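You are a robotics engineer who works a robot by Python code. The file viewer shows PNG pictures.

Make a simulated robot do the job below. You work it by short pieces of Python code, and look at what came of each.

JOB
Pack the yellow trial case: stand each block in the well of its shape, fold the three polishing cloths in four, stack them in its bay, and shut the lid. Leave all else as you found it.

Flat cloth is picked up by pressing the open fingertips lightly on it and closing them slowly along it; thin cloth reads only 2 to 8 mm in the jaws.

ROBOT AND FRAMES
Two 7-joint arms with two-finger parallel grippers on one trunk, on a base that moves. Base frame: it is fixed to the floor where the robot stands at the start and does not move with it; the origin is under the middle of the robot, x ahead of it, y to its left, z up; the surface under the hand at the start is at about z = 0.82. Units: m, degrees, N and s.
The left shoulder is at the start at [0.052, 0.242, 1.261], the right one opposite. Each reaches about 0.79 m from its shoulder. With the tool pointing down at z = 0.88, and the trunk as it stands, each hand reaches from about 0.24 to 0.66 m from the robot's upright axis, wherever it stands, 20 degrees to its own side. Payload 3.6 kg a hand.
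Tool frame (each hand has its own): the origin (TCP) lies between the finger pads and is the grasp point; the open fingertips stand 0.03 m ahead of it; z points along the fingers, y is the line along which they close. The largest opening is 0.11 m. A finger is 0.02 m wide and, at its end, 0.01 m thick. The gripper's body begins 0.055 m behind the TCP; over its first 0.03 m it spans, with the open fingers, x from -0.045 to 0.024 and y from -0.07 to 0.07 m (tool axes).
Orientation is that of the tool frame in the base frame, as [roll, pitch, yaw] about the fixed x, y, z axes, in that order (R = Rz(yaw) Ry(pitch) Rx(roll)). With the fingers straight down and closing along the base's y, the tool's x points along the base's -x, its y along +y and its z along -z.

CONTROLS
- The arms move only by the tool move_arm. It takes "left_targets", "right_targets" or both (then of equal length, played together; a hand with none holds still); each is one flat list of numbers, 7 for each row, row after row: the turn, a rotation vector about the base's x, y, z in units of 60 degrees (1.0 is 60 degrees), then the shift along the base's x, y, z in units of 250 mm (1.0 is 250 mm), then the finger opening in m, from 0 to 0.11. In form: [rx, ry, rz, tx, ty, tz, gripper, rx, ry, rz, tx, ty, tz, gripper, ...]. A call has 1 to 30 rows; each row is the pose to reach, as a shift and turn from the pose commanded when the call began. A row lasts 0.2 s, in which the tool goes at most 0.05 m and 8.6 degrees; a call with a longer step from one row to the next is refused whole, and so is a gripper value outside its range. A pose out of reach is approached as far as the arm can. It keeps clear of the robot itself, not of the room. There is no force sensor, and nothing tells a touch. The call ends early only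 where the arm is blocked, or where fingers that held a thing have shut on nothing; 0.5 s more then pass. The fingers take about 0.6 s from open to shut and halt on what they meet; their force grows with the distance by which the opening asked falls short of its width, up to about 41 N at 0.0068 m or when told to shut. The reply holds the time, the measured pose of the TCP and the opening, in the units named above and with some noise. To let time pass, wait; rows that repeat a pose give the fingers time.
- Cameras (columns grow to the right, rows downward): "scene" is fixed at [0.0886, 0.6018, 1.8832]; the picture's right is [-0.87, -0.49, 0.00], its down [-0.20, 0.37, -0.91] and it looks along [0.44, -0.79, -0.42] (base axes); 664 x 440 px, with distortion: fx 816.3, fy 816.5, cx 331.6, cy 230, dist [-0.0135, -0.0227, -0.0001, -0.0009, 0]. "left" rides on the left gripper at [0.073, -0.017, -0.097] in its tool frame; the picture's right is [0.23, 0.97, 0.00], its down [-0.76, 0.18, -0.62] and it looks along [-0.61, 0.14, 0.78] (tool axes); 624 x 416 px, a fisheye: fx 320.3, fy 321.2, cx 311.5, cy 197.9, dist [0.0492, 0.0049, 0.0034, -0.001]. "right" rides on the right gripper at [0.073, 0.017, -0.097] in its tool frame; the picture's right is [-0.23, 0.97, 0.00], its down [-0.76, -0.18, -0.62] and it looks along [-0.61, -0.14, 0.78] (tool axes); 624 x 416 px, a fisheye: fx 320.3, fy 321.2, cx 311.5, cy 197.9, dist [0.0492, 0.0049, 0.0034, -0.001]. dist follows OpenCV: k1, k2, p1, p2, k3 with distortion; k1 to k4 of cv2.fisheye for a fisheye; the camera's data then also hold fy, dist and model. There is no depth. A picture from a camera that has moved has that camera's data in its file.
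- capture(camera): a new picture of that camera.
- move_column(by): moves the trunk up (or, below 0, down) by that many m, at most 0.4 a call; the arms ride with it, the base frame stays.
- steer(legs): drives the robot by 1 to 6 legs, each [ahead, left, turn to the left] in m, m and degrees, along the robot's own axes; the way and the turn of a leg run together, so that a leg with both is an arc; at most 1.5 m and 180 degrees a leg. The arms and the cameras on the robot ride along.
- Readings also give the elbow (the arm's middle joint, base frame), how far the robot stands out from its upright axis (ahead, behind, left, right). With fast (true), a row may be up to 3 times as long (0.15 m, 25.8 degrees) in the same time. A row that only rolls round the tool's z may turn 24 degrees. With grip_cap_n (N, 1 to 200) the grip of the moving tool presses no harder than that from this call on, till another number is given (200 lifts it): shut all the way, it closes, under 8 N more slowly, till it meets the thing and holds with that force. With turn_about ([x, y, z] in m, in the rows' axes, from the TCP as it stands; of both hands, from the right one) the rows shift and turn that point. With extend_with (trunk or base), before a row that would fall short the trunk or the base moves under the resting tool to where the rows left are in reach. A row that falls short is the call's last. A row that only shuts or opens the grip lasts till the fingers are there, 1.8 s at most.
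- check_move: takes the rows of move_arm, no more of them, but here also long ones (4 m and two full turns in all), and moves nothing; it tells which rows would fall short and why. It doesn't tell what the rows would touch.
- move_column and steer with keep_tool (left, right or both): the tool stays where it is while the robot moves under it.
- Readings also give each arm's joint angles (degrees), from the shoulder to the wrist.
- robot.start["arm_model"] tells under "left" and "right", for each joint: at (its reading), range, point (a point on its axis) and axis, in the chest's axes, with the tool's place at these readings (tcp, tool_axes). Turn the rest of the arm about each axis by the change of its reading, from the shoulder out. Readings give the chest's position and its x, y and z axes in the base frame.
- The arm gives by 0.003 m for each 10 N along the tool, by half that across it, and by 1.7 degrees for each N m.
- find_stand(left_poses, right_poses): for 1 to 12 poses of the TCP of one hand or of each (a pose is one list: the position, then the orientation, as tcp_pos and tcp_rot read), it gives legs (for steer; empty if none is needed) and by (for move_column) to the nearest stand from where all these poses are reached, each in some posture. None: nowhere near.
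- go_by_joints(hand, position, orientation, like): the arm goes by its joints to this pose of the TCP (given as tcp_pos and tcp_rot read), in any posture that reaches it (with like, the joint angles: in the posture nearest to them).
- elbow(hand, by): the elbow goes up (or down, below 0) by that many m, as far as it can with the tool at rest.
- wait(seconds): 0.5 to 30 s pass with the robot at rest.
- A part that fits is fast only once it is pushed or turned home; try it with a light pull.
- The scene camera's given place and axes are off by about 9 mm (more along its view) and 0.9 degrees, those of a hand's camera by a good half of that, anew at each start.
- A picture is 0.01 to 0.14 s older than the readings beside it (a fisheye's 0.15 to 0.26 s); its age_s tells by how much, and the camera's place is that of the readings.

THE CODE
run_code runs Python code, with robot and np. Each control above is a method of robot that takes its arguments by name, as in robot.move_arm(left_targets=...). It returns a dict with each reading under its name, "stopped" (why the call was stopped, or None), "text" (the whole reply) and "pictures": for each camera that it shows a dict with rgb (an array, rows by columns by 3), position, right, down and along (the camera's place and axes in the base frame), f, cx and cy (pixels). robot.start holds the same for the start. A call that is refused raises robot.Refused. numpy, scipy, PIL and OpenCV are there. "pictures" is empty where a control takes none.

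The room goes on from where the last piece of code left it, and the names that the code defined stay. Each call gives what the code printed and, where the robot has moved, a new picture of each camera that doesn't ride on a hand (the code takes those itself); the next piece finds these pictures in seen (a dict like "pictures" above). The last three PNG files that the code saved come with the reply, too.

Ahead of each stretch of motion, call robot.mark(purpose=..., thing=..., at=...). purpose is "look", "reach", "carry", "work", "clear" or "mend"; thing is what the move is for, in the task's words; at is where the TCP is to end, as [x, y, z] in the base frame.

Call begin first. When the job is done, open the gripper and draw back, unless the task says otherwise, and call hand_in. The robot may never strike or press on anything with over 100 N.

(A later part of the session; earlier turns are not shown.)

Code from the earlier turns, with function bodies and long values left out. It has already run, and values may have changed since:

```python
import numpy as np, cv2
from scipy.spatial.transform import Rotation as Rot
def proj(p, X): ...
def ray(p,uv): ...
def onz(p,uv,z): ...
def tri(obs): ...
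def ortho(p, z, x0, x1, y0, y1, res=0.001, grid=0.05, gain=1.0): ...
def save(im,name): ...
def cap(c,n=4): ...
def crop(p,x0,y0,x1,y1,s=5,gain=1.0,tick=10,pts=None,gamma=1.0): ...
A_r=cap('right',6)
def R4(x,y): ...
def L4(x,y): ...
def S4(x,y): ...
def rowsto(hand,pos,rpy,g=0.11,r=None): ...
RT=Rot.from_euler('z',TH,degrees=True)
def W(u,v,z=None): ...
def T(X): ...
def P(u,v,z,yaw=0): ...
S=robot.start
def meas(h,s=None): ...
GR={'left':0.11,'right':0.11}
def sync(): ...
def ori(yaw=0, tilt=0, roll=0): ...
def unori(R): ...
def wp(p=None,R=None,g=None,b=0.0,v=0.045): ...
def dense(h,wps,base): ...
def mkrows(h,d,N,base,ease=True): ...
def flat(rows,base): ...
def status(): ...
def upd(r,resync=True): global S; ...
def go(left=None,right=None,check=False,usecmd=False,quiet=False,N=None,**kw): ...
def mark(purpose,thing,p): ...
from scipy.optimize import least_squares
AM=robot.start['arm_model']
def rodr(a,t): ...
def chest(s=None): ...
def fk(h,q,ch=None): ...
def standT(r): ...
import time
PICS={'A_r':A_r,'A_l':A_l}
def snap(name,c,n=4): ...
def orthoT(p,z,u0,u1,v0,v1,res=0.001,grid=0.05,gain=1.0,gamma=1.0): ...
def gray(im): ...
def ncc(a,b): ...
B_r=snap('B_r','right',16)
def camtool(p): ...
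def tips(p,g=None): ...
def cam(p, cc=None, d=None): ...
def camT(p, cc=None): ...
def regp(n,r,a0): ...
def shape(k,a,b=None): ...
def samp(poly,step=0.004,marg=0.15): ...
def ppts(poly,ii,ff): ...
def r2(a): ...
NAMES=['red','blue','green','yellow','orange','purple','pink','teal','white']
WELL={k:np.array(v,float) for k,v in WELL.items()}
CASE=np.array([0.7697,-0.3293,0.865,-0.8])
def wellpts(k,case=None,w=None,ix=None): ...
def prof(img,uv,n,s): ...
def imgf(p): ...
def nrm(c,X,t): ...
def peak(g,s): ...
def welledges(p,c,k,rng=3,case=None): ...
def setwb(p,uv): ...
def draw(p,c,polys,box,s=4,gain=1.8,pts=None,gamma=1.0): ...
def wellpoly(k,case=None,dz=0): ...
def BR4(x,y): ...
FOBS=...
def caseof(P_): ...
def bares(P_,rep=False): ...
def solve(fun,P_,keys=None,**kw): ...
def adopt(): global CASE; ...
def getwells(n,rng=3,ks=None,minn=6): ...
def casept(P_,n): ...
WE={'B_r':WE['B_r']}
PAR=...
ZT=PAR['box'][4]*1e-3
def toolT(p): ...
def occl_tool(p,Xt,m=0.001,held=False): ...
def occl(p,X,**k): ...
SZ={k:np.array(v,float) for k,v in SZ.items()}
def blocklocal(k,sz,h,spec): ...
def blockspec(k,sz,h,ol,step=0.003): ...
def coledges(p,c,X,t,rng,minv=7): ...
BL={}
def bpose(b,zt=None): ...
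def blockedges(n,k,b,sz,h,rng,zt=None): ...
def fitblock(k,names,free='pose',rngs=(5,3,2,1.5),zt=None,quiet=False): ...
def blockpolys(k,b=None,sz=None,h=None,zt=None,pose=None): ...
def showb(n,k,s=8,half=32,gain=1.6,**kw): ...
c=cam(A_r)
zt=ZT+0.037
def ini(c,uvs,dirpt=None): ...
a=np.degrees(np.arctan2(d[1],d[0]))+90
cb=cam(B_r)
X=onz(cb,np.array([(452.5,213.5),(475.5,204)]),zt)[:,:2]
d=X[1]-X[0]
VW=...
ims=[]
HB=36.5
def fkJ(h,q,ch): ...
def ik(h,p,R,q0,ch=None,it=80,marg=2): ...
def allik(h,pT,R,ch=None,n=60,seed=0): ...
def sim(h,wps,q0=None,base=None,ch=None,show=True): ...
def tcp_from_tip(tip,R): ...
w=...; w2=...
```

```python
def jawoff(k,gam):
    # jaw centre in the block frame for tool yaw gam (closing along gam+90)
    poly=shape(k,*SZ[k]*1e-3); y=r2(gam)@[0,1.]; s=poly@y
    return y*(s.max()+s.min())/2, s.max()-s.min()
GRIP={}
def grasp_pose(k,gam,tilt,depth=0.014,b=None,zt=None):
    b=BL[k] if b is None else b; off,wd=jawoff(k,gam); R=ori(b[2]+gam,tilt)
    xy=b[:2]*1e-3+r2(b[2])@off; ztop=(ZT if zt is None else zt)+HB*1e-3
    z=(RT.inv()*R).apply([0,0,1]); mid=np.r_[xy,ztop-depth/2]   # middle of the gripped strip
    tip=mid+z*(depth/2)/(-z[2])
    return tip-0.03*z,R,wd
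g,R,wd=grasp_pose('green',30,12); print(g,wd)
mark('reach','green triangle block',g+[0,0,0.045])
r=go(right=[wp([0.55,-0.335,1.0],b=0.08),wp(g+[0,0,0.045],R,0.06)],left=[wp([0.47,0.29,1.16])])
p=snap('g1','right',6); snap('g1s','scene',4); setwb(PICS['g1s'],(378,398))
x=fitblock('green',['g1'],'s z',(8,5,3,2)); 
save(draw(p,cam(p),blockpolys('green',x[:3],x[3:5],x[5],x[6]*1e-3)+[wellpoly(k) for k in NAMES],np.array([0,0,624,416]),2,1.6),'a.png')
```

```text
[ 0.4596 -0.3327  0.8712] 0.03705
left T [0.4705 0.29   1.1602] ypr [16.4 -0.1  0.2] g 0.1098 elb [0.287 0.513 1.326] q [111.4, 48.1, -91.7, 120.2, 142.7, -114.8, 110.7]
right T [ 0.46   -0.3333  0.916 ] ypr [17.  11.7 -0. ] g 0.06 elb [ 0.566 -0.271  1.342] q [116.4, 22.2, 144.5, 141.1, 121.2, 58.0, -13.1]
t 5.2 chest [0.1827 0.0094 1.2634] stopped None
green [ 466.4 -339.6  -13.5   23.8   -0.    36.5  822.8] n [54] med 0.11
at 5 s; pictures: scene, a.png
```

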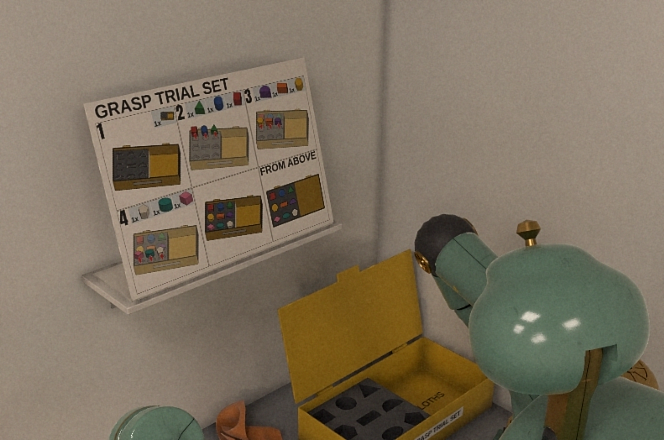

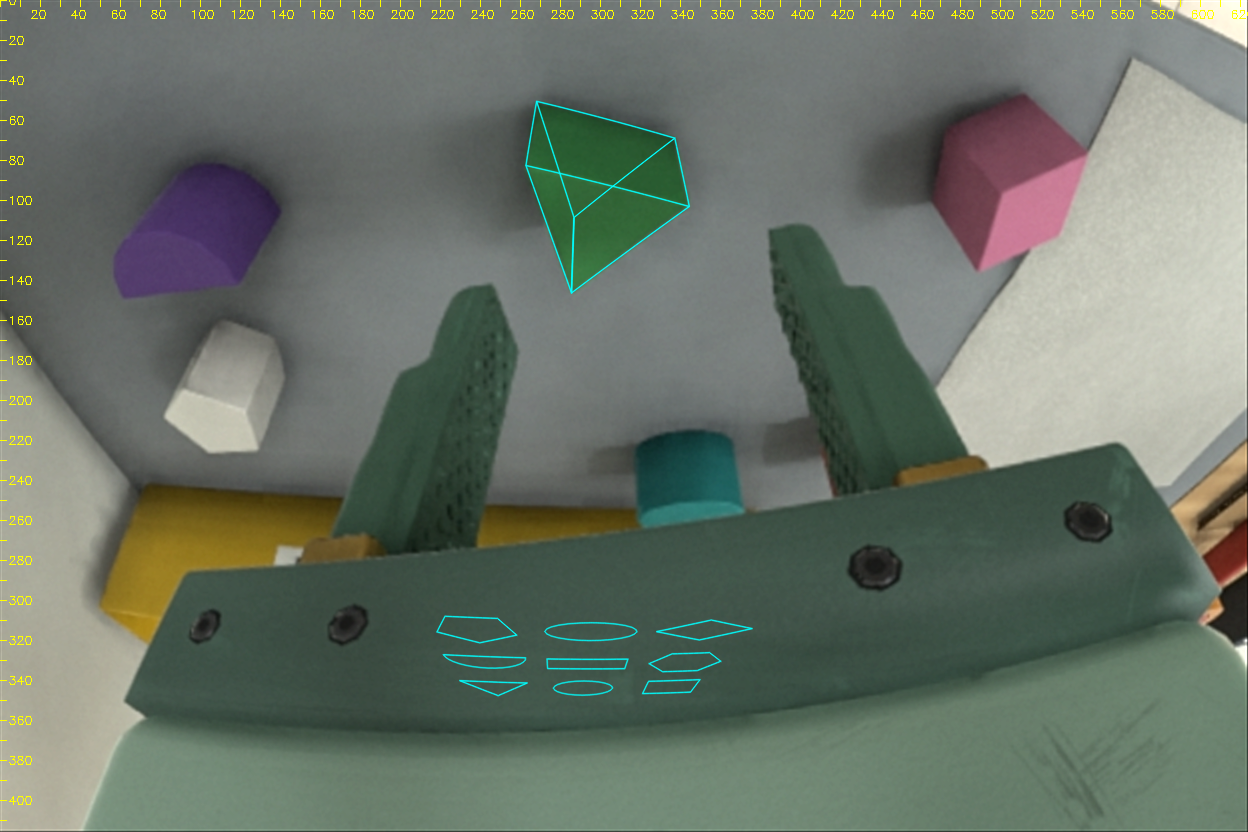

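```python
BE={}
_bares=bares
def bares(P_,rep=False):
    R=[_bares(P_,rep)]; C={}
    for (n,k,key),(spec,e_,n_) in BE.items():
        if n not in C: C[n]=cam(PICS[n],P_['cc_'+PICS[n]['cam']],P_.get('d_'+n,np.zeros(6)))
        b=P_[key]; X=blocklocal(k,P_['s_'+k],P_['hb'][0],spec)[0]
        X=np.c_[X[:,:2]@r2(b[2]).T+b[:2]*1e-3,X[:,2]+P_['box'][4]*1e-3]
        e=((proj(C[n],X)-e_)*n_).sum(1); R.append(e/0.8)
        if rep: print('blk',n,k,len(e),np.median(np.abs(e)).round(2))
    for k in NAMES:
        if 's_'+k in P_: R.append((P_['s_'+k]-SZ0[k])/3); R.append((P_['b_'+k]-BL0[k])/20)
    return np.concatenate(R)
SZ0={k:v.copy() for k,v in SZ.items()}; BL0={k:v.copy() for k,v in BL.items()}
def addblk(n,k,x=None,rng=2):
    if x is None: x=fitblock(k,[n],'z',(8,5,3,2),quiet=True)
    E=blockedges(n,k,x[:3],x[3:5],x[5],rng,x[6]*1e-3)
    if len(E[1])>8: BE[(n,k,'b_'+k)]=E
    PAR.setdefault('b_'+k,BL[k].copy()); PAR.setdefault('s_'+k,SZ[k].copy()); PAR.setdefault('d_'+n,np.zeros(6))
PAR['hb']=np.array([HB])
for k in ('green','white','red','teal','pink','purple'):
    for n in VW[k]: addblk(n,k,fitblock(k,[n],'z',(2,1.5),quiet=True),1.5)
for k in ('green','white','pink','purple','teal'): addblk('g1',k)
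_adopt=adopt
def adopt():
    global ZT,HB
    _adopt(); ZT=PAR['box'][4]*1e-3; HB=PAR['hb'][0]
    for k in NAMES:
        if 's_'+k in PAR: SZ[k]=PAR['s_'+k]; BL[k]=PAR['b_'+k]
getwells('g1s',2); WE.pop('A_s'); WE.pop('B_s')
save(np.hstack([crop(p,190,130,280,250,7,2.0),crop(p,370,100,460,220,7,2.0)]),'b.png')
t0=time.time();PAR,SD=solve(bares,PAR,n=12); adopt(); print(time.time()-t0)
bares(PAR,True)
for k in PAR: print(k,np.round(PAR[k],2),np.round(SD[k],2))
ims=[showb('g1',k,4,55) for k in ('green','white','pink','purple')]
save(np.vstack([np.hstack(ims[:2]),np.hstack(ims[2:])]),'a.png')
```

```text
15.227293968200684
A_s bFR [-1.3  0.4]
finger B_r [-0.2 -0.4]
finger B_r [0.4 0. ]
finger B_r [-0.1 -0.2]
finger B_r [-0.   0.7]
finger B_l [0.1 0.2]
finger B_l [ 0.1 -0.3]
finger B_l [-0.2 -0.2]
finger B_l [0.  0.1]
scene finger [ 0.2 -1.9]
scene finger [-0.8 -1.8]
wells B_r 294 0.2 [ 1.48 -0.28 -2.16 -0.08 -0.09  0.09]
wells A_r 265 0.19 [-0.58 -0.3  -0.86 -0.   -0.11  0.1 ]
wells A_l 67 0.16 [-0.36  0.1   1.6  -0.02 -0.13 -0.11]
wells B_l 76 0.11 [ 1.98 -0.7   1.08  0.   -0.01 -0.04]
wells g1s 196 0.14 [0. 0. 0. 0. 0. 0.]
blk A_r green 65 0.13
blk A_r white 74 0.09
blk A_r red 49 0.09
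blk B_r red 76 0.1
blk A_l red 70 0.07
blk B_l red 57 0.07
blk A_r teal 66 0.1
blk B_r teal 48 0.09
blk A_l teal 67 0.09
blk B_l teal 47 0.13
blk A_r pink 70 0.06
blk A_l pink 34 0.06
blk A_r purple 67 0.11
blk g1 green 54 0.1
blk g1 white 61 0.12
blk g1 pink 70 0.12
blk g1 purple 58 0.13
cc_right [-2.36  1.69  6.64 -0.19 -0.02 -0.67] [0.57 0.5  0.5  0.18 0.19 0.14]
cc_left [-1.1   1.13 16.4  -0.42 -0.68  0.19] [0.63 0.57 0.45 0.23 0.22 0.14]
cc_scene [ 0.15  3.89  7.2  -0.67 -0.44 -0.74] [4.57 4.71 6.48 0.16 0.18 0.16]
case [ 770.17 -332.7   877.6    -0.51] [2.1  1.45 1.77 0.18]
box [ 95.67  94.78  97.29 270.39 817.63 898.15] [0.68 1.   0.58 1.42 1.88 1.83]
lid [ 99.72 905.88 193.84  14.26] [1.24 2.04 1.76 0.62]
fw [9.4] [0.14]
cl1 [ 667.44 -169.05] [1.87 1.34]
cl2 [663.82  91.4 ] [2.14 1.87]
cl3 [401.45  89.89] [1.62 1.81]
red1 [ 608.57 -185.61  855.69] [1.66 1.24 2.04]
red2 [ 586.31 -227.49  854.53] [1.62 1.25 2.09]
pink1 [ 472.07 -221.58  855.71] [1.49 1.31 2.31]
w_red [62.19 62.28 36.02  0.  ] [ 0.37  0.35  0.37 20.  ]
w_blue [62.15 -0.08 41.6  -0.  ] [ 0.38  0.22  0.43 20.  ]
w_green [ 62.13 -62.27  26.82   0.  ] [ 0.38  0.36  0.36 20.  ]
w_yellow [-0.04 62.14 23.07 -0.  ] [ 0.2   0.34  0.2  20.  ]
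w_orange [-0.04  0.13 49.34 21.79] [0.19 0.2  0.5  0.39]
w_purple [  0.48 -62.26  50.14  25.53] [0.26 0.37 0.82 0.51]
w_pink [-62.2   62.29  53.75  33.12] [0.36 0.37 1.42 0.9 ]
w_teal [-62.26  -0.06  49.29  29.76] [0.36 0.22 0.67 0.52]
w_white [-62.28 -62.16  23.08  -0.  ] [ 0.37  0.34  0.22 20.  ]
d_A_r [-0.58 -0.3  -0.86 -0.   -0.11  0.1 ] [1.25 1.25 1.26 0.16 0.17 0.14]
d_B_r [ 1.48 -0.28 -2.16 -0.08 -0.09  0.09] [1.44 1.31 1.33 0.17 0.18 0.14]
d_A_l [-0.36  0.1   1.6  -0.02 -0.13 -0.11] [1.4  1.48 1.5  0.19 0.2  0.16]
d_B_l [ 1.98 -0.7   1.08  0.   -0.01 -0.04] [1.42 1.45 1.54 0.19 0.19 0.17]
hb [37.72] [0.23]
b_green [ 466.41 -338.21  -13.3 ] [1.32 1.2  0.41]
s_green [24.66  0.  ] [0.15 3.  ]
b_white [ 558.5  -484.94 -100.01] [1.63 1.66 0.77]
s_white [22.05 -0.  ] [0.18 3.  ]
b_red [ 597.15 -206.59   16.16] [1.52 1.12 0.52]
s_red [33.79  0.  ] [0.21 3.  ]
b_teal [ 616.68 -288.47    8.69] [1.6  1.21 0.73]
s_teal [47.06 27.49] [0.41 0.3 ]
b_pink [ 449.41 -213.31 -109.89] [1.26 1.08 0.48]
s_pink [49.33 30.86] [0.35 0.37]
b_purple [ 478.68 -468.9   186.02] [1.48 1.58 0.62]
s_purple [47.11 23.47] [0.41 0.25]
d_g1 [-2.85  1.32  0.75 -0.09  0.15  0.04] [1.29 1.21 1.36 0.16 0.19 0.15]
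at 5 s; pictures: b.png, a.png
```

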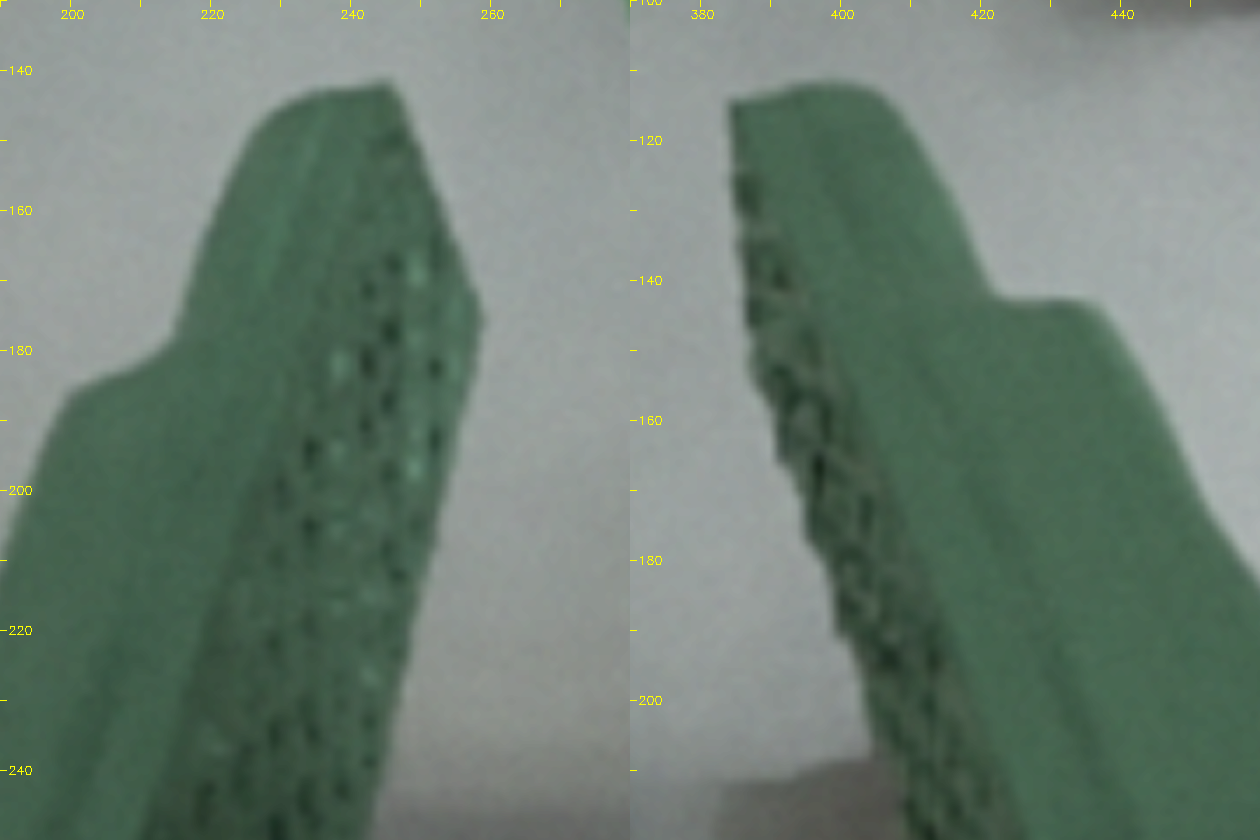

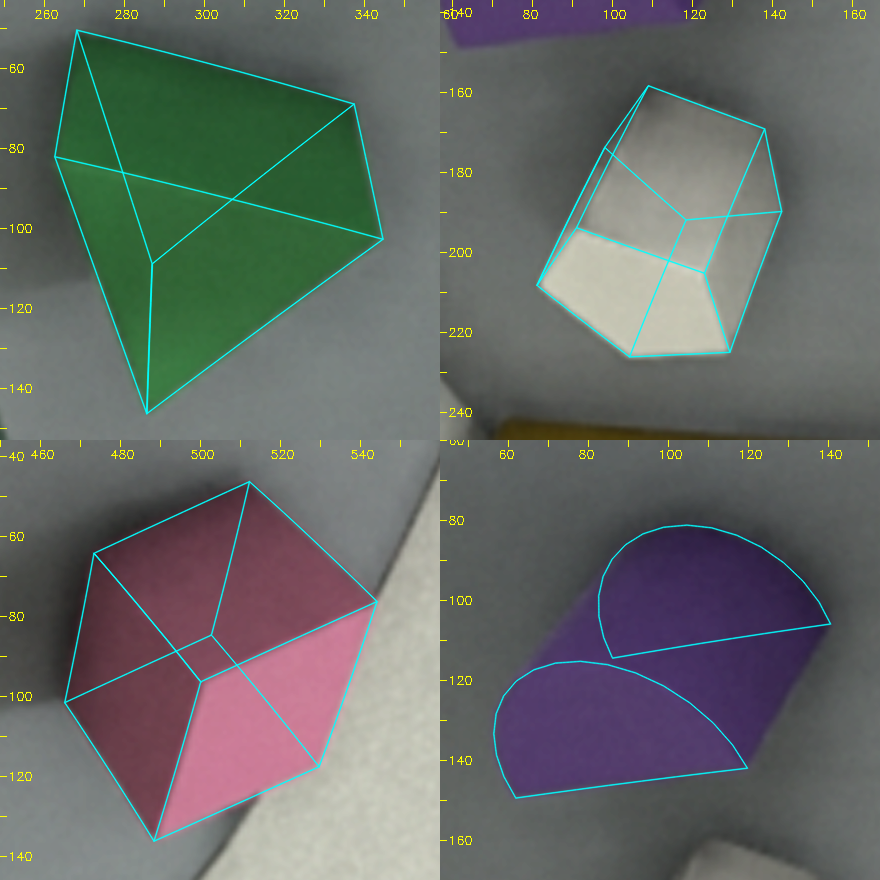

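```python
FOBS+=[('g1',-1,1,(245.7,141.5)),('g1',-1,-1,(259,176)),('g1',1,1,(384,114.5))]
def told(n,k):
    # block pose in the arm's own reckoning at picture n
    d=PICS[n].get('d'); PICS[n]['d']=np.zeros(6); b0=BL[k].copy()
    if d is not None: BL[k]=b0-np.r_[d[:2],0]
    x=fitblock(k,[n],'z',(8,5,3,2,1.5)); BL[k]=b0
    if d is None: PICS[n].pop('d')
    else: PICS[n]['d']=d
    return x
x=told('g1','green')
g,R,wd=grasp_pose('green',30,12,0.014,x[:3],x[6]*1e-3); print(g)
mark('reach','green triangle block',g)
r=go(right=[wp(g+[0,0,0.02],R,v=0.03),wp(g,v=0.015)],quiet=True)
def grip(h,g,cap=None,quiet=False):
    kw={} if cap is None else {'grip_cap_n':cap}
    r=robot.move_arm(**{h+'_targets':[0,0,0,0,0,0,float(g)]},**kw); upd(r,False); GR[h]=g
    if not quiet: print(h,'opening',r[h+'_grip_width'],r['stopped'])
    return r
grip('right',0.0,25); status()
p=snap('g2','right',6)
x2=fitblock('green',['g2'],'z',(8,5,3,2,1.5))
save(draw(p,cam(p),blockpolys('green',x2[:3],x2[3:5],x2[5],x2[6]*1e-3),np.array([180,60,450,280]),4,1.8),'a.png')
```

```text
green [ 469.6 -339.4  -13.5   24.7    0.    37.7  816.7] n [54] med 0.1
[ 0.4633 -0.3349  0.8698]
right opening 0.0365 None
left T [0.4705 0.2899 1.1601] ypr [16.4 -0.1  0.2] g 0.1098 elb [0.289 0.513 1.325] q [111.6, 48.0, -91.8, 120.2, 142.9, -114.9, 110.9]
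right T [ 0.4636 -0.3343  0.8702] ypr [16.5 12.   0.1] g 0.0365 elb [ 0.582 -0.214  1.261] q [99.7, 12.7, 146.4, 134.3, 119.1, 71.2, -4.4]
t 7.9 chest [0.1829 0.0093 1.2621] stopped None
green [ 469.5 -338.5  -13.1   24.7    0.    37.7  818.8] n [34] med 0.05
at 8 s; pictures: scene, a.png
```

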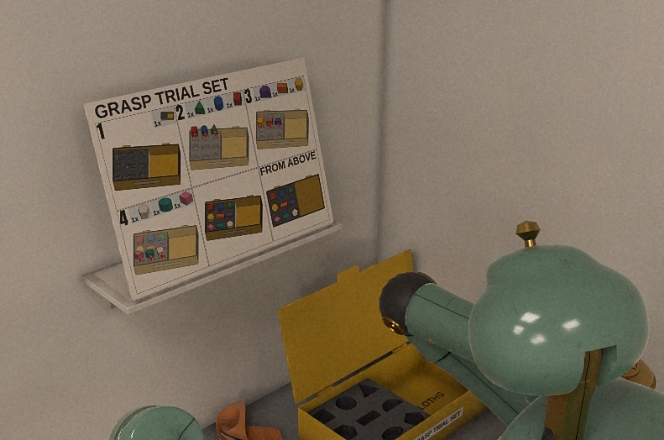

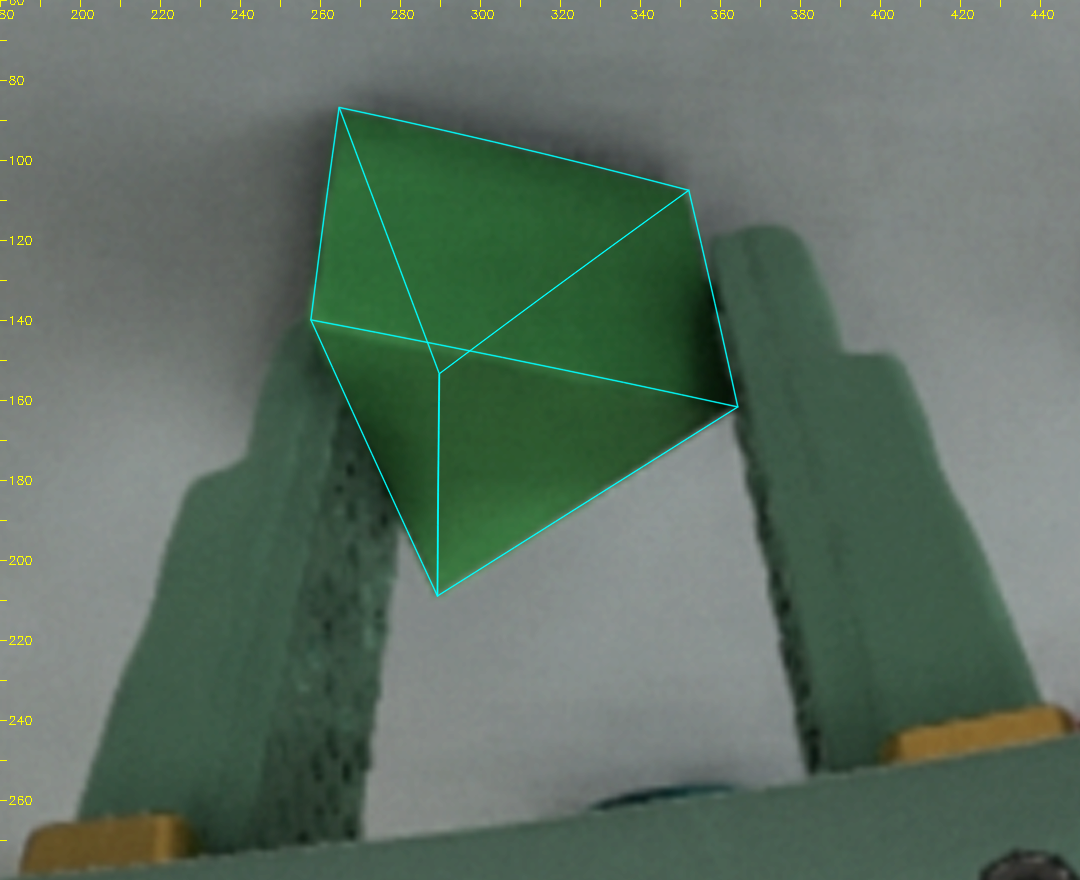

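```python
def inhand_from(n,x):
    tp,tR=PICS[n]['tool']; tp=T(tp); tR=RT.inv()*tR; R,o=bpose(x,x[6]*1e-3)
    return tR.inv()*R, tR.inv().apply(o-tp)
IH=inhand_from('g2',x2); print(IH[0].as_euler('xyz',degrees=True),IH[1])
def wellpose(k,dz=0,sym=0):
    xy=CASE[:2]+r2(CASE[3])@WELL[k][:2]*1e-3
    return Rot.from_euler('z',CASE[3]+sym,degrees=True),np.r_[xy,CASE[2]+dz]
def tool_for(IH,Rb,ob):
    Rt=Rb*IH[0].inv(); return ob-Rt.apply(IH[1]),RT*Rt
pl,Rp=tool_for(IH,*wellpose('green',0.012)); print(pl,unori(Rp))
p0=T(meas('right')[0])
w=[wp(p0+[0.005,0,0.05],b=0.03),wp([0.6,-0.365,0.985],b=0.06),wp(pl+[0,0,0.045],Rp,b=0.03),wp(pl,v=0.025)]
go(right=w,check=True); sim('right',w)
mark('carry','green triangle block',pl)
r=go(right=w)
p=snap('g3','right',8); ps=snap('g3s','scene',8)
tp,tR=toolT(p); pose=(tR*IH[0],tp+tR.apply(IH[1]))
save(draw(p,cam(p),blockpolys('green',pose=pose)+[wellpoly(k) for k in NAMES],np.array([130,0,560,290]),3,2.5),'a.png')
```

```text
[ 173.913   -10.3617 -149.8069] [ 0.0062 -0.0057  0.0513]
[ 0.825  -0.3928  0.941 ] [29.1187 12.      0.1   ]
13 rows: every row is in reach
sim err 0.0002 q [ 97.  19. 131.  47.  52.  69.  84.] elbow [ 0.579 -0.257  1.249] min v -0.257
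left T [0.4707 0.29   1.1598] ypr [16.4 -0.1  0.2] g 0.1098 elb [0.289 0.513 1.325] q [111.4, 48.0, -91.8, 120.2, 142.7, -114.8, 110.8]
right T [ 0.8251 -0.3927  0.9406] ypr [29.2 12.2 -0.1] g 0.0365 elb [ 0.579 -0.248  1.24 ] q [94.2, 17.3, 125.0, 47.8, 58.8, 72.2, 81.0]
t 11.1 chest [0.1829 0.0093 1.2626] stopped None
at 11 s; pictures: scene, a.png
```

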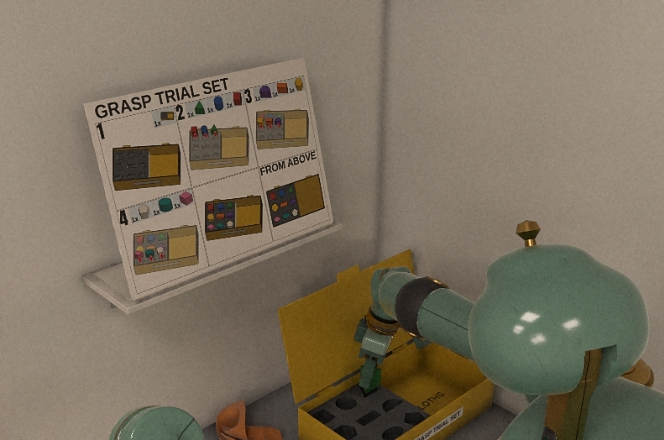

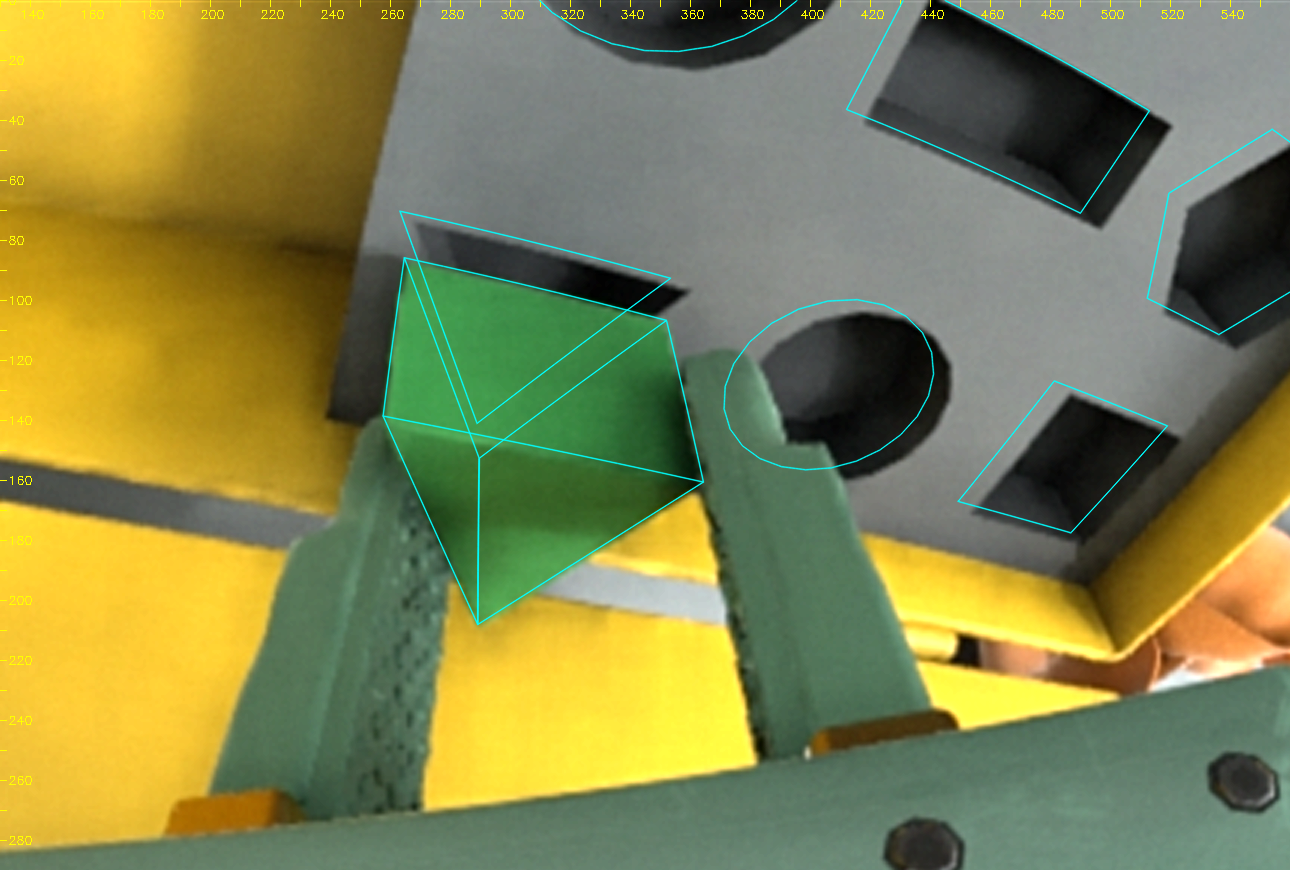

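```python
_cam0=cam
def camfrom(p,tp,tR,cc=None):
    q=camT(p,cc); M=tR.as_matrix()
    q['position']=tp+M@q['position']
    for k in ('right','down','along'): q[k]=M@q[k]
    return q
def cam(p,cc=None,d=None):
    if p['cam']=='scene': return _cam0(p,cc,d)
    if 'toolT' not in p: p['toolT']=(T(p['tool'][0]),RT.inv()*p['tool'][1])
    tp,tR=p['toolT']
    if d is None: d=p.get('d')
    if d is not None: tp=tp+d[:3]*1e-3; tR=Rot.from_rotvec(np.radians(d[3:]))*tR
    return camfrom(p,tp,tR,cc)
def inpoly(uv,pts,m=2):
    h=cv2.convexHull(pts.astype(np.float32))
    return np.array([cv2.pointPolygonTest(h,(float(a),float(b)),True)>-m for a,b in uv])
FILLED=[]
def locate(n,held=None,rngs=(10,6,3,2,1.5),d0=None,quiet=False):
    p=PICS[n]; d=np.array(d0 if d0 is not None else p.get('d',np.zeros(6)),float); p['d']=d
    for rng in rngs:
        c=cam(p); E={}
        masks=[]
        if held is not None: masks.append(proj(camT(p),np.concatenate(blockpolys(held[0],pose=held[1]))))
        for k in FILLED: masks.append(proj(c,np.concatenate(blockpolys(k,pose=wellpose(k,0),h=HB-WD*1e3))))
        for k in NAMES:
            ix,e_,n_=welledges(p,c,k,rng)
            if len(ix)==0: continue
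            ok=~occl(p,wellpts(k,ix=ix)[0],m=0.0015)
            for m in masks: ok&=~inpoly(e_,m)
            if ok.sum()>=3: E[k]=(ix[ok],e_[ok],n_[ok])
        X=np.concatenate([wellpts(k,ix=v[0])[0] for k,v in E.items()]); e_=np.concatenate([v[1] for v in E.values()]); n_=np.concatenate([v[2] for v in E.values()])
        f=lambda d: np.r_[((proj(cam(p,None,d),X)-e_)*n_).sum(1),0.5*d/[4,4,4,.3,.3,.4]]
        r=least_squares(f,d,loss='cauchy',f_scale=max(0.4,rng/4),x_scale=[1,1,1,.2,.2,.2]); d=r.x; p['d']=d
    if not quiet: print('locate',n,np.round(d,2),{k:len(v[0]) for k,v in E.items()},'med',np.median(np.abs(r.fun)).round(2))
    p['E']=E; return d
def fitheld(n,k,IH,rngs=(3,2,1.5),sg=(1.5,0.5,1.5,1.0,1.0,1.0),quiet=False):
    p=PICS[n]; c=camT(p); sg=np.array(sg); y=np.zeros(6); piv=np.array([0,0,0.023])
    def pose(y):
        dR=Rot.from_rotvec(np.radians(y[3:]*sg[3:])); return dR*IH[0],piv+dR.apply(IH[1]-piv)+y[:3]*sg[:3]*1e-3
    for rng in rngs:
        R,o=pose(y); spec=blockspec(k,SZ[k],HB,R.inv().apply(c['position']-o),0.002); X,t=blocklocal(k,SZ[k],HB,spec)
        ok,e_,n_=coledges(p,c,R.apply(X)+o,R.apply(t),rng,5); ok&=~occl_tool(p,R.apply(X)+o,m=0.001,held=True)
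        X=X[ok];e_=e_[ok];n_=n_[ok]
        def f(y):
            R,o=pose(y); return np.r_[((proj(c,R.apply(X)+o)-e_)*n_).sum(1),y*0.5]
        r=least_squares(f,y,loss='cauchy',f_scale=0.5); y=r.x
    if not quiet: print('held',k,np.round(y*sg,2),'n',len(X),'med',np.median(np.abs(r.fun)).round(2))
    return pose(y)
WD=0.022
setwb(p,(380,60))
IH3=fitheld('g3','green',IH); locate('g3',('green',IH3))
def report(n,k,IH,sym=0):
    tp,tR=toolT(PICS[n]); Rb,ob=tR*IH[0],tp+tR.apply(IH[1]); Rw,ow=wellpose(k,0,sym)
    print('block - well: mm',np.round((ob-ow)*1e3,2),'deg',np.round(np.degrees((Rb*Rw.inv()).as_rotvec()),2)); return Rb,ob
pose=report('g3','green',IH3)
save(draw(p,cam(p),blockpolys('green',pose=pose)+[wellpoly(k) for k in NAMES]+[wellpoly(k,dz=-WD) for k in ('orange','yellow','red')],np.array([230,0,600,220]),4,2.5),'a.png')
save(crop(p,400,0,624,190,6,4,gamma=0.8),'b.png')
setwb(ps,(378,408))
save(draw(ps,cam(ps),blockpolys('green',pose=pose)+[wellpoly(k) for k in NAMES],np.array([330,340,420,430]),10,2.0),'c.png')
```

```text
held green [-0.72 -0.92  0.07  0.11  1.57  0.02] n 84 med 0.11
locate g3 [-0.98 -1.14 -2.2  -0.65 -0.36 -0.11] {'red': 36, 'blue': 13, 'green': 13, 'yellow': 36, 'orange': 36, 'purple': 3, 'pink': 5} med 0.22
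block - well: mm [ 0.09 -2.58  9.59] deg [-1.58  0.68 -0.13]
at 11 s; pictures: a.png, b.png, c.png
```

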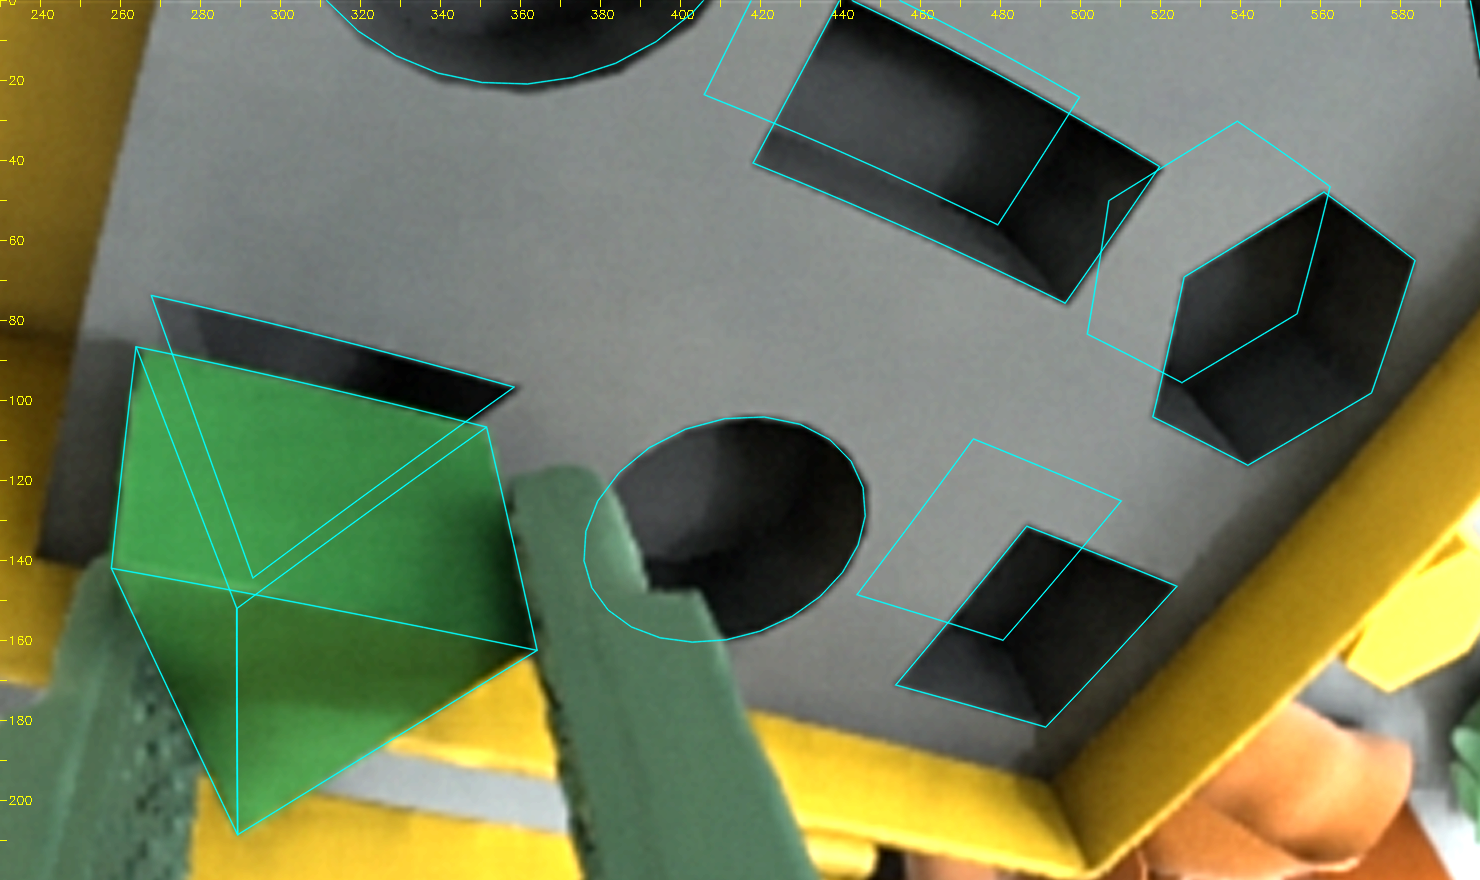

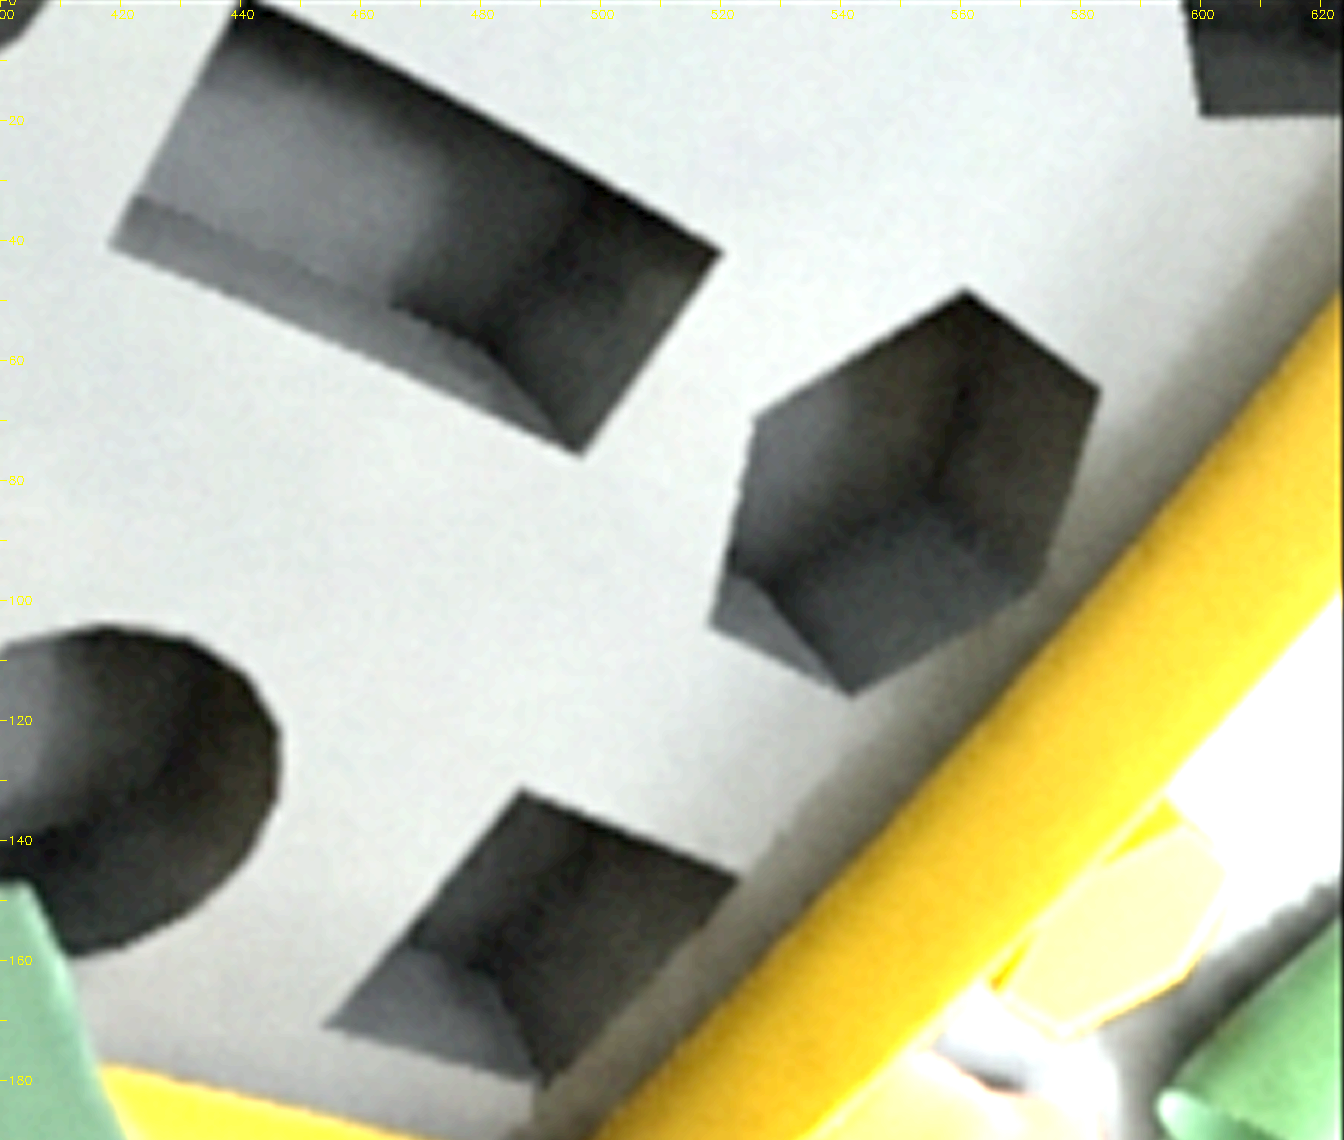

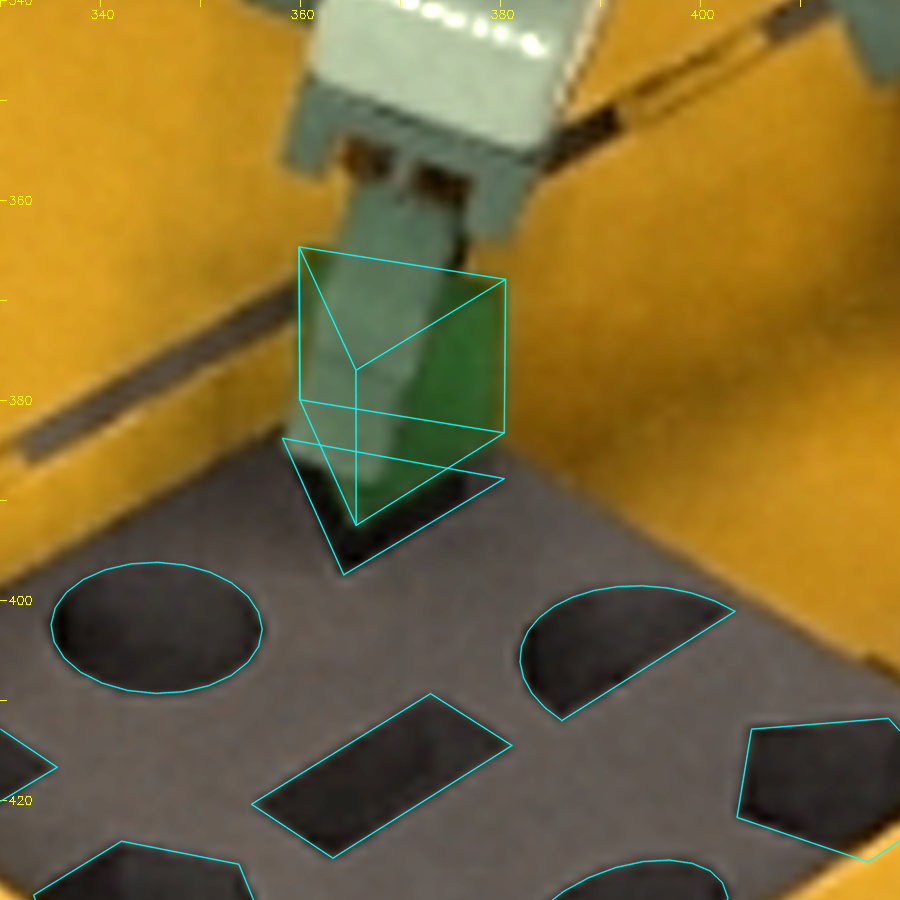

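```python
WD=0.020
HE={}; ONT=[]
def ihof(v): return Rot.from_rotvec(np.radians(v[3:]))*RD_,v[:3]*1e-3
RD_=Rot.from_euler('x',180,degrees=True)
def ihvec(IH): return np.r_[IH[1]*1e3,np.degrees((IH[0]*RD_.inv()).as_rotvec())]
def toolP(P_,n):
    p=PICS[n]; cam(p); tp,tR=p['toolT']; d=P_.get('d_'+n,np.zeros(6)); return tp+d[:3]*1e-3,Rot.from_rotvec(np.radians(d[3:]))*tR
_bares2=bares
def bares(P_,rep=False):
    R=[_bares2(P_,rep)]
    for (n,k,nh),(spec,e_,n_) in HE.items():
        Rb,ob=ihof(P_['ih_'+k]); X=Rb.apply(blocklocal(k,P_['s_'+k],P_['hb'][0],spec)[0])+ob
        if nh is None: c=camT(PICS[n],P_['cc_'+PICS[n]['cam']])
        else:
            tp,tR=toolP(P_,nh); X=tR.apply(X)+tp; c=cam(PICS[n],P_['cc_scene'])
        e=((proj(c,X)-e_)*n_).sum(1); R.append(e/0.8)
        if rep: print('held',n,k,len(e),np.median(np.abs(e)).round(2))
    for n,k in ONT:
        Rb,ob=ihof(P_['ih_'+k]); tp,tR=toolP(P_,n); z=(tR*Rb).apply([0,0,1]); e=np.r_[np.degrees(z[:2]),(tp+tR.apply(ob))[2]*1e3-P_['box'][4]]
        poly=Rb.apply(np.c_[shape(k,*P_['s_'+k]*1e-3),np.full(len(shape(k,1,1)),0.031)])+ob
        cen=(poly[:,1].max()+poly[:,1].min())/2*1e3; roll=np.degrees(Rb.apply([0,0,1])[1])
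        R.append(np.r_[e/0.3,cen/0.3,roll/0.3])
        if rep: print('on table',n,np.round(e,2),round(cen,2),round(roll,2))
    for a,b,s in LINK: R.append((P_['d_'+a]-P_['d_'+b])/np.array([s,s,s,.15,.15,.15]))
    return np.concatenate(R)
LINK=[('g1','g2',0.7),('A_r','B_r',1.0),('A_l','B_l',1.0)]
def heldedges(n,k,IH,rng=1.5,nh=None):
    p=PICS[n]; R,o=IH
    if nh is None: c=camT(p)
    else:
        tp,tR=toolT(PICS[nh]); R,o=tR*R,tp+tR.apply(o); c=cam(p)
    spec=blockspec(k,SZ[k],HB,R.inv().apply(c['position']-o),0.002); X,t=blocklocal(k,SZ[k],HB,spec); X=R.apply(X)+o
    ok,e_,n_=coledges(p,c,X,R.apply(t),rng,5)
    if nh is None: ok&=~occl_tool(p,X,m=0.001,held=True)
    else: ok&=~occl_from(tR.inv().apply(c['position']-tp),tR.inv().apply(X-tp),PICS[nh]['g'],0.003)
    return tuple(a[ok] for a in spec),e_[ok],n_[ok]
def occl_from(o,Xt,g,m):
    g=g/2; d=Xt-o; res=np.zeros(len(Xt),bool); B=[([-0.045,-0.075,-0.2],[0.024+m,0.075,-0.044])]
    for s in (1,-1):
        for (w,z0,z1) in ((0.011,-0.005,0.03+m),(0.017,-0.06,0.004)):
            y=sorted([s*(g+0.0012),s*(g+w+m)]); B.append(([-0.01-m,y[0],z0],[0.01+m,y[1],z1]))
    for lo,hi in B:
        t1=(np.array(lo)-o)/d; t2=(np.array(hi)-o)/d
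        a=np.minimum(t1,t2).max(1); b=np.maximum(t1,t2).min(1); res|=(a<b)&(a<1)&(b>0)
    return res
IH2=fitheld('g2','green',IH3)
PAR['ih_green']=ihvec(IH3); PAR['d_g2']=PAR['d_g1'].copy(); PAR['d_g3']=PICS['g3']['d'].copy()
HE[('g2','green',None)]=heldedges('g2','green',IH3); HE[('g3','green',None)]=heldedges('g3','green',IH3); HE[('g3s','green','g3')]=heldedges('g3s','green',IH3,1.5,'g3')
ONT.append(('g2','green')); WE['g3']=PICS['g3']['E']
t0=time.time();PAR,SD=solve(bares,PAR,n=12); adopt(); print(time.time()-t0)
bares(PAR,True)
for k in PAR: print(k,np.round(PAR[k],2),np.round(SD[k],2))
IH=ihof(PAR['ih_green']); pose=report('g3','green',IH)
save(draw(p,cam(p),blockpolys('green',pose=pose)+[wellpoly(k) for k in NAMES],np.array([230,0,600,220]),4,2.5),'a.png')
```

```text
held green [-0.25 -0.18  0.33 -0.29 -0.16  0.  ] n 82 med 0.13
19.34320831298828
A_s bFR [-1.3  0.5]
finger B_r [-1.  -0.6]
finger B_r [-0.3  0. ]
finger B_r [-0.2 -0.1]
finger B_r [-0.2  1. ]
finger B_l [0.2 0.1]
finger B_l [ 0.1 -0.3]
finger B_l [-0.1 -0.2]
finger B_l [0.  0.2]
finger g1 [ 0.7 -0.1]
finger g1 [ 0.4 -0.2]
finger g1 [-0.8  0.3]
scene finger [-0.  -1.3]
scene finger [-0.7 -1.5]
wells B_r 294 0.21 [ 1.12  0.2  -1.96  0.01 -0.07  0.11]
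wells A_r 265 0.19 [ 0.1   0.26 -1.22  0.04 -0.06  0.11]
wells A_l 67 0.16 [ 1.18 -1.08  1.47 -0.06 -0.11 -0.08]
wells B_l 76 0.11 [ 2.16 -1.41  1.03 -0.02 -0.04 -0.  ]
wells g1s 196 0.14 [0. 0. 0. 0. 0. 0.]
wells g3 142 0.18 [-0.95 -1.01 -1.43 -0.25 -0.13  0.02]
blk A_r green 65 0.14
blk A_r white 74 0.1
blk A_r red 49 0.1
blk B_r red 76 0.11
blk A_l red 70 0.08
blk B_l red 57 0.08
blk A_r teal 66 0.11
blk B_r teal 48 0.09
blk A_l teal 67 0.11
blk B_l teal 47 0.13
blk A_r pink 70 0.05
blk A_l pink 34 0.06
blk A_r purple 67 0.12
blk g1 green 54 0.1
blk g1 white 61 0.14
blk g1 pink 70 0.11
blk g1 purple 58 0.12
held g2 green 81 0.15
held g3 green 84 0.16
held g3s green 29 0.16
on table g2 [1.12 0.14 0.13] -0.32 -0.05
cc_right [-2.    1.38  6.96 -0.27 -0.04 -0.78] [0.43 0.4  0.48 0.15 0.16 0.12]
cc_left [-1.27  1.13 16.42 -0.41 -0.62  0.17] [0.61 0.55 0.45 0.23 0.21 0.14]
cc_scene [ 1.73  5.38 12.43 -0.63 -0.5  -0.79] [4.45 4.59 5.55 0.16 0.17 0.15]
case [ 769.8  -332.27  879.33   -0.43] [1.38 1.08 1.29 0.15]
box [ 95.18  94.5   96.85 269.25 819.55 899.76] [0.6  0.95 0.5  1.13 1.34 1.44]
lid [ 99.36 907.52 193.    14.26] [1.2  1.7  1.63 0.62]
fw [9.43] [0.13]
cl1 [ 667.31 -169.57] [1.37 1.17]
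cl2 [663.17  89.66] [1.71 1.62]
cl3 [402.25  87.36] [1.45 1.63]
red1 [ 608.71 -186.15  857.45] [1.27 1.1  1.65]
red2 [ 586.61 -227.87  856.32] [1.24 1.1  1.69]
pink1 [ 473.03 -222.22  857.54] [1.25 1.21 1.97]
w_red [61.86 61.97 35.97  0.  ] [ 0.28  0.28  0.23 20.  ]
w_blue [61.81 -0.03 41.77 -0.  ] [ 0.29  0.19  0.32 20.  ]
w_green [ 61.74 -61.95  26.84   0.  ] [ 0.29  0.29  0.28 20.  ]
w_yellow [-0.01 61.89 23.1  -0.  ] [ 0.16  0.26  0.13 20.  ]
w_orange [ 0.03  0.08 49.74 22.02] [0.15 0.17 0.3  0.17]
w_purple [  0.74 -61.99  49.66  25.92] [0.22 0.31 0.78 0.38]
w_pink [-61.88  61.98  53.09  33.53] [0.28 0.29 1.34 0.74]
w_teal [-61.97  -0.07  49.07  29.65] [0.29 0.22 0.65 0.51]
w_white [-61.98 -61.87  22.99  -0.  ] [ 0.3   0.28  0.21 20.  ]
d_A_r [ 0.1   0.26 -1.22  0.04 -0.06  0.11] [1.01 1.03 1.12 0.14 0.14 0.11]
d_B_r [ 1.12  0.2  -1.96  0.01 -0.07  0.11] [1.06 1.03 1.13 0.14 0.15 0.12]
d_A_l [ 1.18 -1.08  1.47 -0.06 -0.11 -0.08] [1.28 1.34 1.28 0.17 0.18 0.15]
d_B_l [ 2.16 -1.41  1.03 -0.02 -0.04 -0.  ] [1.25 1.31 1.28 0.17 0.18 0.16]
hb [37.65] [0.18]
b_green [ 467.59 -338.2   -13.24] [0.98 0.97 0.39]
s_green [24.47  0.  ] [0.12 3.  ]
b_white [ 559.47 -484.08  -99.95] [1.16 1.2  0.77]
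s_white [21.92 -0.  ] [0.16 3.  ]
b_red [ 597.37 -207.04   16.28] [1.08 0.95 0.51]
s_red [33.59 -0.  ] [0.18 3.  ]
b_teal [ 616.97 -288.5     8.73] [1.1  0.97 0.72]
s_teal [46.81 27.31] [0.39 0.28]
b_pink [ 450.5  -214.08 -109.76] [0.97 0.97 0.46]
s_pink [49.02 30.59] [0.32 0.35]
b_purple [ 479.97 -468.14  185.95] [1.09 1.18 0.61]
s_purple [46.77 23.26] [0.38 0.23]
d_g1 [-1.89  1.78  1.86  0.01  0.15  0.11] [0.99 0.97 1.02 0.13 0.16 0.12]
ih_green [   6.14   -6.3    51.03  -17.21    4.45 -149.7 ] [0.39 0.2  0.74 0.34 0.3  0.28]
d_g2 [-1.71  1.6   0.69  0.03  0.02  0.08] [1.14 1.13 1.09 0.15 0.18 0.16]
d_g3 [-0.95 -1.01 -1.43 -0.25 -0.13  0.02] [1.32 1.25 1.11 0.19 0.18 0.15]
block - well: mm [ 0.52 -2.48  8.71] deg [-0.73  0.63  0.18]
at 11 s; pictures: a.png
```

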